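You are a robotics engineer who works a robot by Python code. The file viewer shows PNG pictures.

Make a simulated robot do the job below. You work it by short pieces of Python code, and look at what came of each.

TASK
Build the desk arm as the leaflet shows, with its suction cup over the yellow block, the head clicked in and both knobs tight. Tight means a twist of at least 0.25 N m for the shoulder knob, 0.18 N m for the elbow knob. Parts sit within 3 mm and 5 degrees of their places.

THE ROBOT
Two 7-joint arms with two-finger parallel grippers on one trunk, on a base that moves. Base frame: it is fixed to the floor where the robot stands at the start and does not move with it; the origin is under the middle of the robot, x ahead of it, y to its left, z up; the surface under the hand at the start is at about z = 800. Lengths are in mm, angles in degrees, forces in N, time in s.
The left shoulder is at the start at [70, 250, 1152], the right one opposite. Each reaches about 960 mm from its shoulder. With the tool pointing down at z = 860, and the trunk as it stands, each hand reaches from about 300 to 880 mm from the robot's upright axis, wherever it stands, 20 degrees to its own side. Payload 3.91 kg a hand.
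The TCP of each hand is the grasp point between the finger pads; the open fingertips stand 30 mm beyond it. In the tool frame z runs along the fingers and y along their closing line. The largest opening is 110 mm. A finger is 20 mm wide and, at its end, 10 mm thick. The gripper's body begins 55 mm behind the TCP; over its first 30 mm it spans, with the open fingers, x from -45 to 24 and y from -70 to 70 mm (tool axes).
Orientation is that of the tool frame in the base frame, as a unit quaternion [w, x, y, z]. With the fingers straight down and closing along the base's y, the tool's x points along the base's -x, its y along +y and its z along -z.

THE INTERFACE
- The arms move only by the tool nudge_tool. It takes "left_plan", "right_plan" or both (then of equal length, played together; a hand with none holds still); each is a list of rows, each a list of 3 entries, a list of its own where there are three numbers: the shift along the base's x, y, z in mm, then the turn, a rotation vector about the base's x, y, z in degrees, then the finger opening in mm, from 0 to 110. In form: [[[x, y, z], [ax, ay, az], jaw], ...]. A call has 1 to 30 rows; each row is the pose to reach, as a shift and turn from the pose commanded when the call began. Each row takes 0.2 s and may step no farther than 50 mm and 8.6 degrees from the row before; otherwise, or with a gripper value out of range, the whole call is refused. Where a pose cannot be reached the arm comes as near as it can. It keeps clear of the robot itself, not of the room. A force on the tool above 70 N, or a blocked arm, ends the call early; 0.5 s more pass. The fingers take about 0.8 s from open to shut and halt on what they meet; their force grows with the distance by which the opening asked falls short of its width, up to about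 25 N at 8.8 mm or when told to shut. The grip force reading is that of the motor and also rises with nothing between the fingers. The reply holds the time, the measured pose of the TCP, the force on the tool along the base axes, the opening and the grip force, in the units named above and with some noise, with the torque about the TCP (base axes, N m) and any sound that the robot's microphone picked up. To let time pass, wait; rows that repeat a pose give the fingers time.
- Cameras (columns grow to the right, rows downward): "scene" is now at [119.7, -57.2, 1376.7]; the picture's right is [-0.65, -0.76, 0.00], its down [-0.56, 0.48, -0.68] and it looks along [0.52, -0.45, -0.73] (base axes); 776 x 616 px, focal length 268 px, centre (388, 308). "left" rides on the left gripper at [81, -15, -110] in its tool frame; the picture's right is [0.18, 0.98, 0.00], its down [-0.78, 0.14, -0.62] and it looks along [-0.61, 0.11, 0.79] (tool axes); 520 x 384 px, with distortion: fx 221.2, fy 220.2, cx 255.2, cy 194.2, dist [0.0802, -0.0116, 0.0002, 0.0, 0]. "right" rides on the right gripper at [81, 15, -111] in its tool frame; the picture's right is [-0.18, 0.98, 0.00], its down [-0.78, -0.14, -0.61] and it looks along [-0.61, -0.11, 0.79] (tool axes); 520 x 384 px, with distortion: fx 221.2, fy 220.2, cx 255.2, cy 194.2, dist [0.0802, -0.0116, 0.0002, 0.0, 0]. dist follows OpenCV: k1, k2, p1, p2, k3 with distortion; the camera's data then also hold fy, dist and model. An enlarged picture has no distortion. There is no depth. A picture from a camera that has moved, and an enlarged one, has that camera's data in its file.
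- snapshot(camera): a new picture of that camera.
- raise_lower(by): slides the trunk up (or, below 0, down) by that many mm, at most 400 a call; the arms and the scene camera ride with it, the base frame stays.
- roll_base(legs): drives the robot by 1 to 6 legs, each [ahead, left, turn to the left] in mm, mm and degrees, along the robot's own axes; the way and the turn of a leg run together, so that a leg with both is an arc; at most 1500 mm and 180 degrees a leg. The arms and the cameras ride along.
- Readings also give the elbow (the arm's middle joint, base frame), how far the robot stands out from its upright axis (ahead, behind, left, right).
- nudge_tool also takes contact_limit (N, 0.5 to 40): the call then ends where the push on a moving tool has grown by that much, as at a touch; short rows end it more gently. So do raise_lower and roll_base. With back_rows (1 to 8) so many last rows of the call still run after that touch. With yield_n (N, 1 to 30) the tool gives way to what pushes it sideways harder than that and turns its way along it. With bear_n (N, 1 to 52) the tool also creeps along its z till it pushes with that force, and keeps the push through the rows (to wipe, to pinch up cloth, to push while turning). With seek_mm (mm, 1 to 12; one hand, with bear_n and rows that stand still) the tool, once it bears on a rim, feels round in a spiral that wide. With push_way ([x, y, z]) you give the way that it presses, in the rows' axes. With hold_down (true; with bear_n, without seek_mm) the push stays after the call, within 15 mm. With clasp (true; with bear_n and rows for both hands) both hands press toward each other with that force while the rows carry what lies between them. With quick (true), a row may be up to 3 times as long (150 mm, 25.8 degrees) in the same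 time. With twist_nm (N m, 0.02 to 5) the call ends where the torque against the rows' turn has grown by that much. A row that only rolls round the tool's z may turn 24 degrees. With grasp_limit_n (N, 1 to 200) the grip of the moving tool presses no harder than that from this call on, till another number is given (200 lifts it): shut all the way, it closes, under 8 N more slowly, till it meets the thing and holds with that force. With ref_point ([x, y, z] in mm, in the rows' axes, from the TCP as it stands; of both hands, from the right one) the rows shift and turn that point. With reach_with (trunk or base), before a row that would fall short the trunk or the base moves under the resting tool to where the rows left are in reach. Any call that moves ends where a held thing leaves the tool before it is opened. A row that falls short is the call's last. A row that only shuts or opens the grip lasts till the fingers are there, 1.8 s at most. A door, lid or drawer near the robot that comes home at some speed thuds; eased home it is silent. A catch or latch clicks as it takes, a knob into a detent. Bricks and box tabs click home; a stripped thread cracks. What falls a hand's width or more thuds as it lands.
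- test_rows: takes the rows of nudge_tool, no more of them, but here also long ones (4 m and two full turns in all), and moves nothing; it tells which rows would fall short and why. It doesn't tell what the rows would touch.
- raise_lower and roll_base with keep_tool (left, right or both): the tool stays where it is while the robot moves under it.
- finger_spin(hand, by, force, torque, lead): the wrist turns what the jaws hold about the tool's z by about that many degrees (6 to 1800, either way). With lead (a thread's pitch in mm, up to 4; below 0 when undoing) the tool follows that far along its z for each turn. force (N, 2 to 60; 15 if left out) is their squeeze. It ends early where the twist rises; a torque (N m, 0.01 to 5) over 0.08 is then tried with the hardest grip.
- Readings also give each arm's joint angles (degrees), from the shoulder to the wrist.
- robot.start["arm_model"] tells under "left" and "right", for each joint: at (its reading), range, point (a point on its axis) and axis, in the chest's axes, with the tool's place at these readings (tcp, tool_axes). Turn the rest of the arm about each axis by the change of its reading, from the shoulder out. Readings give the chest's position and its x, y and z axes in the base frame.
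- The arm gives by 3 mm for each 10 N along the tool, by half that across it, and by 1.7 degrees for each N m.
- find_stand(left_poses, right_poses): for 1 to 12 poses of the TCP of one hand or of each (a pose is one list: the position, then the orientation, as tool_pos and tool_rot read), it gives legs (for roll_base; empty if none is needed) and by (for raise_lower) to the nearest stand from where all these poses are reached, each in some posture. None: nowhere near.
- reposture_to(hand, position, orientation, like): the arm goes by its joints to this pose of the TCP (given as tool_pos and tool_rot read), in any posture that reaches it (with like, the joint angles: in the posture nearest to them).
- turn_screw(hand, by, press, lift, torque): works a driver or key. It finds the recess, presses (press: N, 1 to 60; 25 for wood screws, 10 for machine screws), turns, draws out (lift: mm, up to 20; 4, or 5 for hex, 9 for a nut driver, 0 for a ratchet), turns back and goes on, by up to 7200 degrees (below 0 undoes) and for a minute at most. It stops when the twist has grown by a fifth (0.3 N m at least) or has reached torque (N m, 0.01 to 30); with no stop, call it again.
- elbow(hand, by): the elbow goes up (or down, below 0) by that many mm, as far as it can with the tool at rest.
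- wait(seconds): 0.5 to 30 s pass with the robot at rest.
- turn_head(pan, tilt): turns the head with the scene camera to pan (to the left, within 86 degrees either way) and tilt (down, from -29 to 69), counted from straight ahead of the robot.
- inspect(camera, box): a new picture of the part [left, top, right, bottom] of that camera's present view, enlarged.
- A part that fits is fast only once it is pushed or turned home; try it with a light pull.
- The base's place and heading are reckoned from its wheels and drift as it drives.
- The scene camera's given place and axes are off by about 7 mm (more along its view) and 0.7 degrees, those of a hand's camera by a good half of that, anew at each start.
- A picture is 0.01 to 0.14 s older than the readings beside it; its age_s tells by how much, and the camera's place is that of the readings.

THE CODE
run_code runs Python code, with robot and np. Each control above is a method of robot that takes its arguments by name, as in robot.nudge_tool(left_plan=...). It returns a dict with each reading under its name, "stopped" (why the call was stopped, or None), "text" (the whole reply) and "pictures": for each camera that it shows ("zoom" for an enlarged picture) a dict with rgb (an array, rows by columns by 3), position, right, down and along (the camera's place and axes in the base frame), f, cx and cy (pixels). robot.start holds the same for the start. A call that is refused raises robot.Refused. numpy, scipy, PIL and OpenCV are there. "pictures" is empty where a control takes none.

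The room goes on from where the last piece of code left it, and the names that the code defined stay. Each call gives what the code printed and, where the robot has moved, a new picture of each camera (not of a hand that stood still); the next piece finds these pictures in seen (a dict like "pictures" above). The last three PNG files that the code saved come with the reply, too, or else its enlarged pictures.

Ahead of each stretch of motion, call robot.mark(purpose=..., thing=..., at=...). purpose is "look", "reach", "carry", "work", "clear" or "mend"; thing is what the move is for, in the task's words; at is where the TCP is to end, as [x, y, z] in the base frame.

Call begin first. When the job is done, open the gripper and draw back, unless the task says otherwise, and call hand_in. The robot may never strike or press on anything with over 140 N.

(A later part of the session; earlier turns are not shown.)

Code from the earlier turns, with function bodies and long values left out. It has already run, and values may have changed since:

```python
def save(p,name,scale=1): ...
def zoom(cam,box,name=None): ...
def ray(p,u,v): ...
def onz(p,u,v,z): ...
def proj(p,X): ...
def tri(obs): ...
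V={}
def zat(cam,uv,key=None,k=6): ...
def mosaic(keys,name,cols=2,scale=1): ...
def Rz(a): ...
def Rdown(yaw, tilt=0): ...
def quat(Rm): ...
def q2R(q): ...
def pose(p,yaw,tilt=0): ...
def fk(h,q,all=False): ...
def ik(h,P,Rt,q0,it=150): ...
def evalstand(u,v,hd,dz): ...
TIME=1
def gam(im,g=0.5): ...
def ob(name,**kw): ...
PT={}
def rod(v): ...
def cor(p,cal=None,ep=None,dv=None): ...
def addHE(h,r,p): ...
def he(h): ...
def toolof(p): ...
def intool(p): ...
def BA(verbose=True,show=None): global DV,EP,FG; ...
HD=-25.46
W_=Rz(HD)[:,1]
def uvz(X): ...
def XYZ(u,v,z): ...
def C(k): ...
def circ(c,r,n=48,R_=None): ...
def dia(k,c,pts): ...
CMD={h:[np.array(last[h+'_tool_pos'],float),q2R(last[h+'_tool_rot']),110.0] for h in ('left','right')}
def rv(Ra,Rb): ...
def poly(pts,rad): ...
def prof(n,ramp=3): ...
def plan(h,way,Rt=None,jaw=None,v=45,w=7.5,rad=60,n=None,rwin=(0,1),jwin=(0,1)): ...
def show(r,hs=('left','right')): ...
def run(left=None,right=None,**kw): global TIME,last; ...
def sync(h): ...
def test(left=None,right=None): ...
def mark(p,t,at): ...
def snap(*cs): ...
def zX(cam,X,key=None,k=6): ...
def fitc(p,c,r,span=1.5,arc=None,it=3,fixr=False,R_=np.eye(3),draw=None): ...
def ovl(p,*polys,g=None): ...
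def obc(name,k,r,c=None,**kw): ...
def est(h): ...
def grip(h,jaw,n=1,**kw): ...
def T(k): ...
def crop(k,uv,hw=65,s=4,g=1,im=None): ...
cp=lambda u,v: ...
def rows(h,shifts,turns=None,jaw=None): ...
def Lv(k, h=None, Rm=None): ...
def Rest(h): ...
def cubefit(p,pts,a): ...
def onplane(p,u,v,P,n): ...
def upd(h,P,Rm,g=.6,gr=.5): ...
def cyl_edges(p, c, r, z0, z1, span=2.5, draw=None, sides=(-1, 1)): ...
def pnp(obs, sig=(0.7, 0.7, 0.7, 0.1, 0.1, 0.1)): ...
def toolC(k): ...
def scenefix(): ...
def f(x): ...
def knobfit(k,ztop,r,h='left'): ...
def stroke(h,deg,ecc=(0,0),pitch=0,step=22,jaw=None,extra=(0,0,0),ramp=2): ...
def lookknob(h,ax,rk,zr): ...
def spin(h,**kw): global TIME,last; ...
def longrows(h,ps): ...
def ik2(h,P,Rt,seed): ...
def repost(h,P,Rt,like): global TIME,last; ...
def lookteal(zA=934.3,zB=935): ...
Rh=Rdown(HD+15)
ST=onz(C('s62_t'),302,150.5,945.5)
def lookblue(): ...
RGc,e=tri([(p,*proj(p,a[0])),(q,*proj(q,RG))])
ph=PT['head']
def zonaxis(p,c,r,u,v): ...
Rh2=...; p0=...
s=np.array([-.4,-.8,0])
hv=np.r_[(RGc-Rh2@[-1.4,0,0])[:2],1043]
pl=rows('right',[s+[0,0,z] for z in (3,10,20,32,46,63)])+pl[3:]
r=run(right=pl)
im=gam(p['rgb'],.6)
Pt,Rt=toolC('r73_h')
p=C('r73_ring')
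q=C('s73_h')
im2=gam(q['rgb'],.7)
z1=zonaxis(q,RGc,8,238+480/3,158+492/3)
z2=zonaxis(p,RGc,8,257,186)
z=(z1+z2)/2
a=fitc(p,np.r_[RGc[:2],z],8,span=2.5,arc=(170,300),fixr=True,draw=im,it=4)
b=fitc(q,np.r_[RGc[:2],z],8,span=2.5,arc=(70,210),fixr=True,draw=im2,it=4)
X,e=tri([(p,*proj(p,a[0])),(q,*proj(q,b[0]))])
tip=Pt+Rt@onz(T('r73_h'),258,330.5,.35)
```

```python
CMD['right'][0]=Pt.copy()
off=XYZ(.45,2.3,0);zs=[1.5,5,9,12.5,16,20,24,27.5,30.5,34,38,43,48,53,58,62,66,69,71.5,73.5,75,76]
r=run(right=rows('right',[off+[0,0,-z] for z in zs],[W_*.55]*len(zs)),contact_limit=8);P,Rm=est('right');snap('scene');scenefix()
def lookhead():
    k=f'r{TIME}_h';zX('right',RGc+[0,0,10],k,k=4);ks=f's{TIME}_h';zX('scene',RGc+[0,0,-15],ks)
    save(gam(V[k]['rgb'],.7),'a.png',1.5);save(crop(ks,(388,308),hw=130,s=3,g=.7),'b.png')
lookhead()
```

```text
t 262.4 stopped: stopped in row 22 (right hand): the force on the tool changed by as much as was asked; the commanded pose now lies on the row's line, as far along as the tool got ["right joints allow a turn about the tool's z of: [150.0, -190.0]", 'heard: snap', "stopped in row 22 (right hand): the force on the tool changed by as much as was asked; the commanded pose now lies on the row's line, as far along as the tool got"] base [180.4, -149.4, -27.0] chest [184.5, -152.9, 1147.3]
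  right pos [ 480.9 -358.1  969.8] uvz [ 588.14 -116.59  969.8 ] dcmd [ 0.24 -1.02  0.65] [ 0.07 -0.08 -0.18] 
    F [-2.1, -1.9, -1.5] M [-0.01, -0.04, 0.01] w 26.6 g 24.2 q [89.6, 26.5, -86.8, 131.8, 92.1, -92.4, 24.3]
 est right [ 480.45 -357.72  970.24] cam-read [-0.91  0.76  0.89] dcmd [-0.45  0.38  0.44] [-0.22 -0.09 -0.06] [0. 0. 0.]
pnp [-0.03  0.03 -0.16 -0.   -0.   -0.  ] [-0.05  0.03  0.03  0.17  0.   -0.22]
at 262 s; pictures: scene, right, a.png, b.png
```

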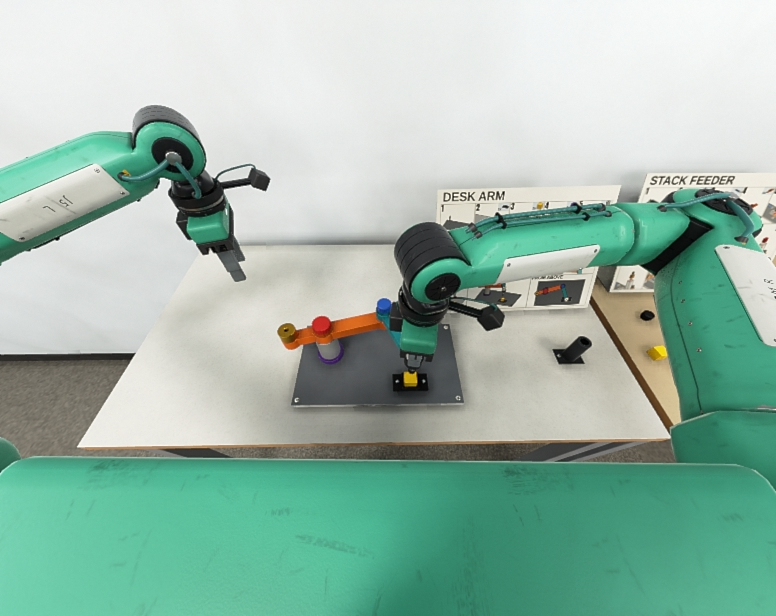

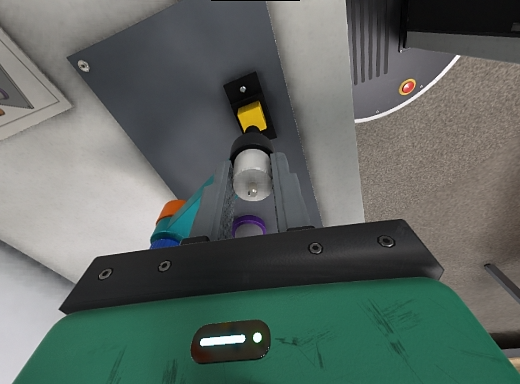

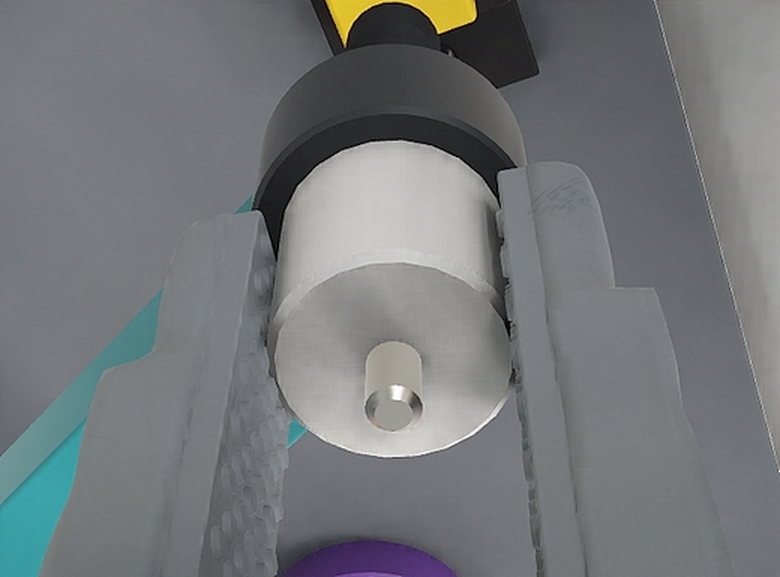

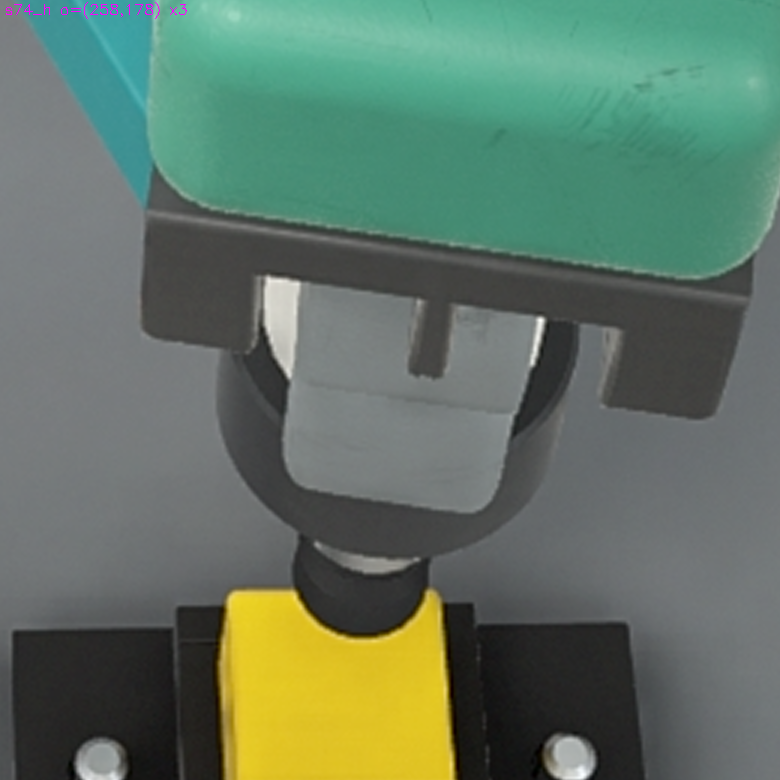

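```python
mark('work','suction head',P)
r=run(right=rows('right',[[0,0,-z] for z in (1,2,2.6,2.6,2.6)]));est('right')
r=run(right=rows('right',[[0,0,z] for z in (1.5,2.8,3.5,4,4,4)]));est('right');snap('scene');lookhead()
```

```text
t 263.5 stopped: None ["right joints allow a turn about the tool's z of: [150.0, -190.0]"] base [180.3, -149.5, -27.0] chest [183.9, -153.9, 1147.7]
  right pos [ 480.9 -358.   969.7] uvz [ 588.1 -116.5  969.7] dcmd [0.  0.1 2.5] [-0.05  0.1  -0.1 ] 
    F [-4.5, -5.0, 8.2] M [-0.04, -0.13, 0.02] w 26.6 g 25.0 q [89.5, 26.4, -86.9, 131.7, 92.0, -92.4, 24.2]
 est right [ 480.43 -357.65  970.14] cam-read [-0.94  0.7   0.89] dcmd [-0.47  0.45  2.94] [-0.24 -0.11 -0.07] [-0.05  0.1  -0.1 ]
t 264.8 stopped: None ["right joints allow a turn about the tool's z of: [150.0, -190.0]"] base [180.4, -149.5, -27.0] chest [184.3, -152.6, 1147.6]
  right pos [ 481.  -358.   969.9] uvz [ 588.19 -116.46  969.9 ] dcmd [ 0.1  0.1 -1.3] [-0.21  0.15 -0.1 ] 
    F [-2.9, -4.9, -3.0] M [-0.09, -0.1, -0.02] w 26.6 g 25.6 q [89.6, 26.4, -86.8, 131.8, 92.1, -92.5, 24.4]
 est right [ 480.52 -357.64  970.35] cam-read [-0.95  0.73  0.89] dcmd [-0.38  0.46 -0.85] [-0.27 -0.05 -0.08] [-0.21  0.15 -0.1 ]
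at 265 s; pictures: scene, a.png, b.png
```

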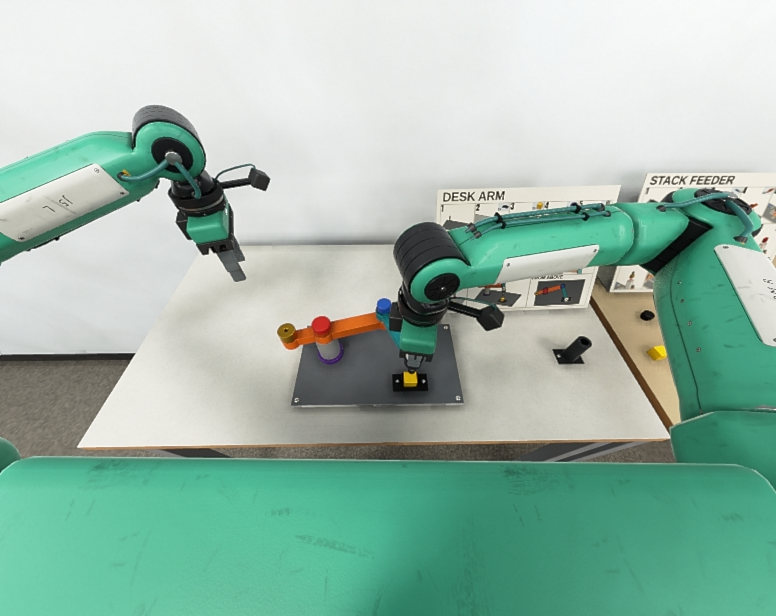

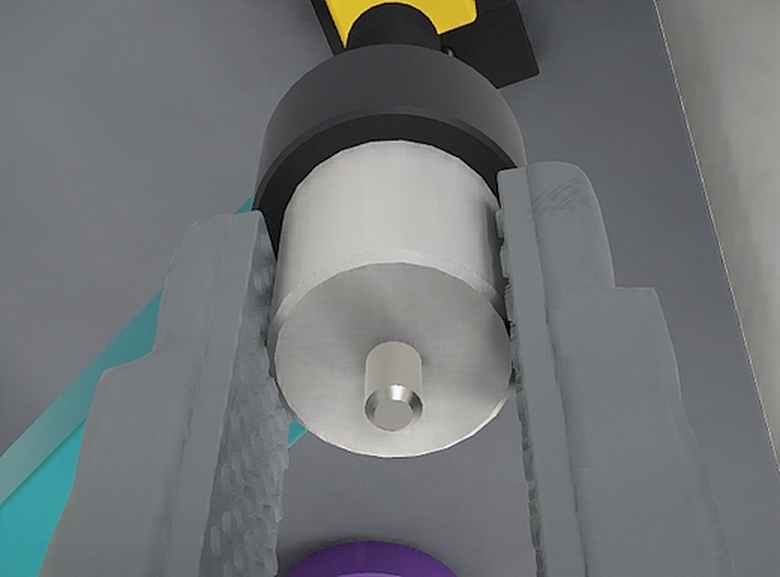

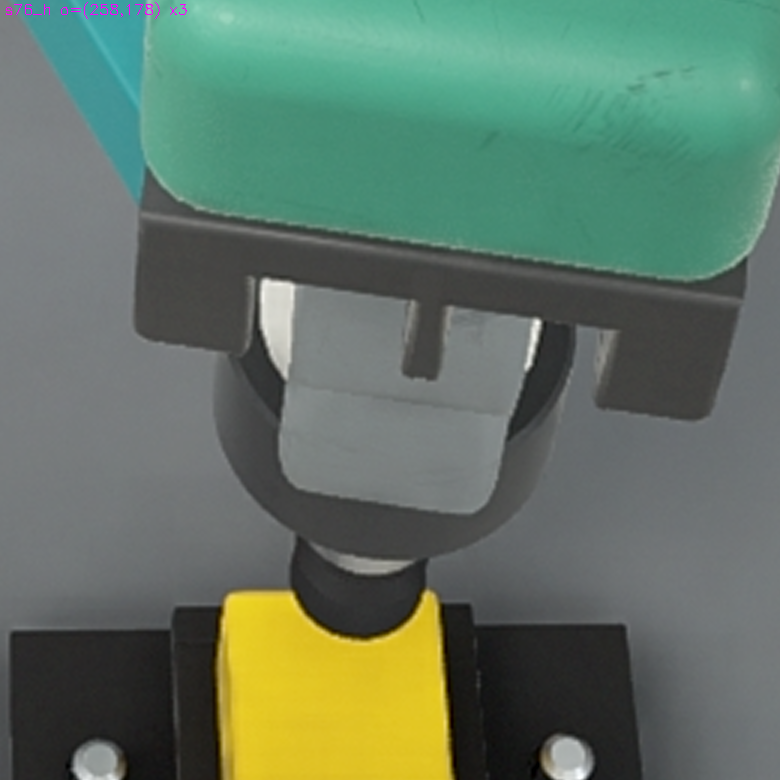

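```python
p0=CMD['right'][0];RR=XYZ(625,-340,1060)
mark('clear','suction head',RR)
CMD['right'][2]=52
r=run(right=rows('right',[[-.3,-.5,-1]])+plan('right',[p0+[0,0,78],RR],rad=38));est('right');snap('scene');scenefix()
zX('scene',XYZ(630,-95,900),'sF_head');zX('scene',XYZ(660,55,890),'sF_post');zX('right',RGc-[0,0,30],'rF_head',k=3)
q=C('sF_head');print('predicted tip',proj(q,RGc+[0,0,34.7]))
c=fitc(q,RGc+[0,0,24],14,span=2.5,arc=(230,440));print('head top',uvz(c[0]),c[1:])
c=fitc(q,np.r_[ST[:2],954.5],14.75,span=2,arc=(230,440));print('blue',uvz(c[0]),c[1:])
q=C('sF_post');c=fitc(q,XYZ(646,128.4,936),17,span=2,arc=(-70,90));print('brass',uvz(c[0]),c[1:])
save(gam(V['sF_head']['rgb'],.8),'a.png');save(V['sF_post'],'b.png');save(gam(V['rF_head']['rgb'],.8),'c.png',1.5)
```

```text
t 268.2 stopped: None ["right joints allow a turn about the tool's z of: [180.0, -160.0]"] base [180.4, -149.5, -27.0] chest [184.5, -153.5, 1146.4]
  right pos [ 419.6 -572.9 1061.4] uvz [ 625.13 -336.89 1061.4 ] dcmd [1.46 2.76 1.4 ] [-0.05  0.1   0.41] 
    F [0.0, -0.8, -1.1] M [-0.01, 0.0, 0.03] w 51.6 g 0.1 q [93.5, 63.8, -73.6, 132.4, 104.9, -103.5, -11.1]
 est right [ 419.76 -573.2  1061.81] cam-read [ 0.31 -0.6   0.82] dcmd [1.61 2.46 1.81] [-0.15  0.05  0.43] [-0.05  0.1   0.41]
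pnp [-0.02  0.   -0.07  0.   -0.    0.  ] [-0.02  0.    0.01  0.08 -0.   -0.1 ]
predicted tip [477.33 314.8 ]
head top [ 588.51 -115.72  958.79] (np.float64(14.192099843574397), np.float64(0.04821080897841057))
blue [694.97 -61.89 954.5 ] (np.float64(14.99280797401707), np.float64(0.1440103155564545))
brass [646.43 128.98 936.  ] (np.float64(16.878972609885388), np.float64(0.03426956116707558))
at 268 s; pictures: scene, right, a.png, b.png, c.png
```

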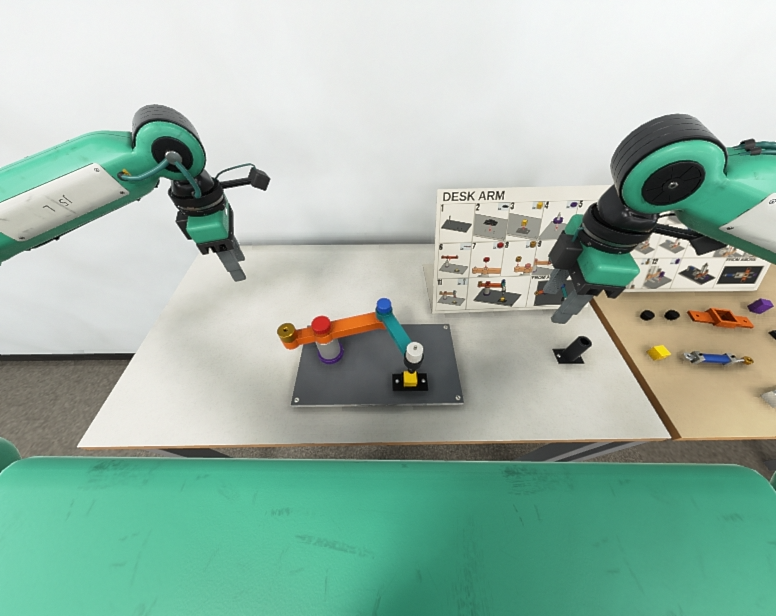

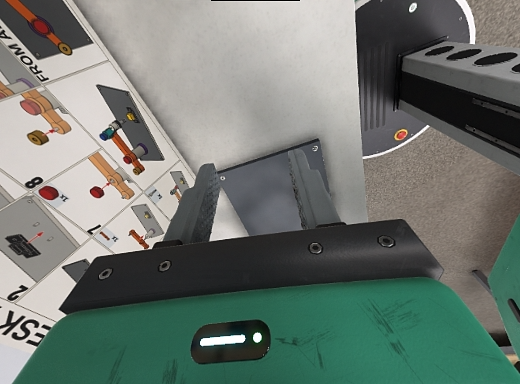

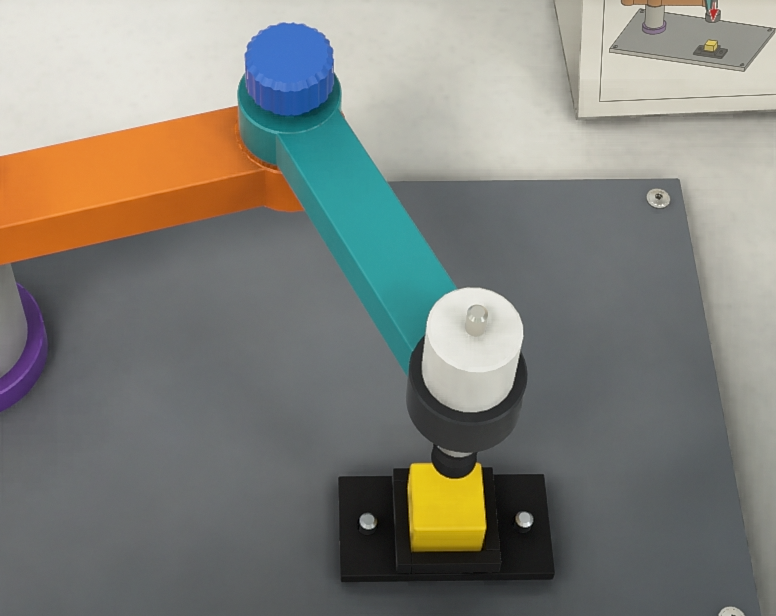

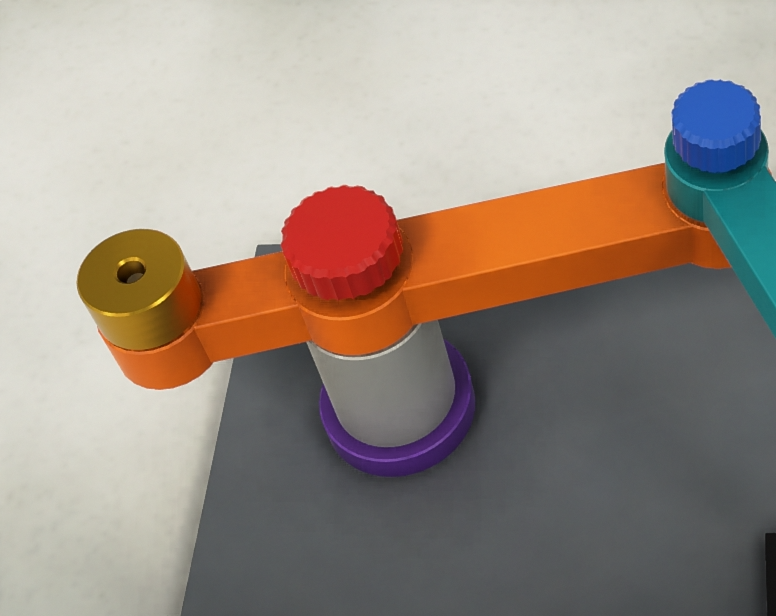

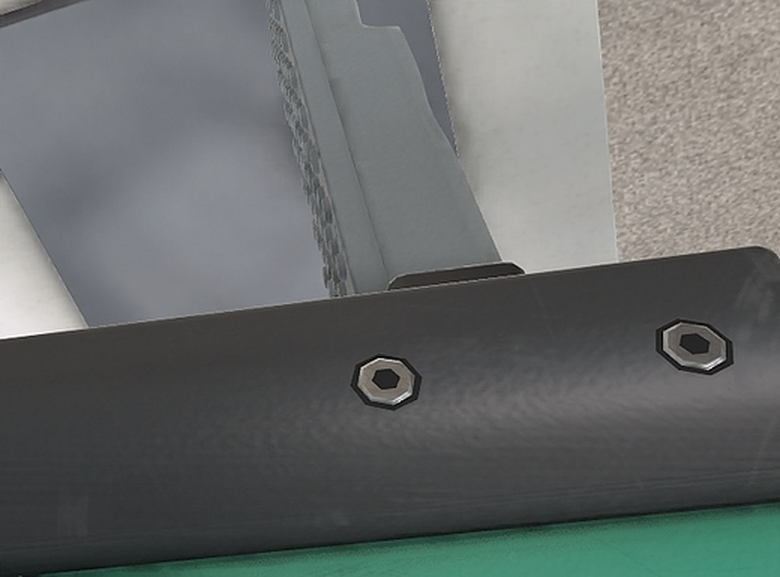

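Request:
hand_in()

```text
Handed in.
```

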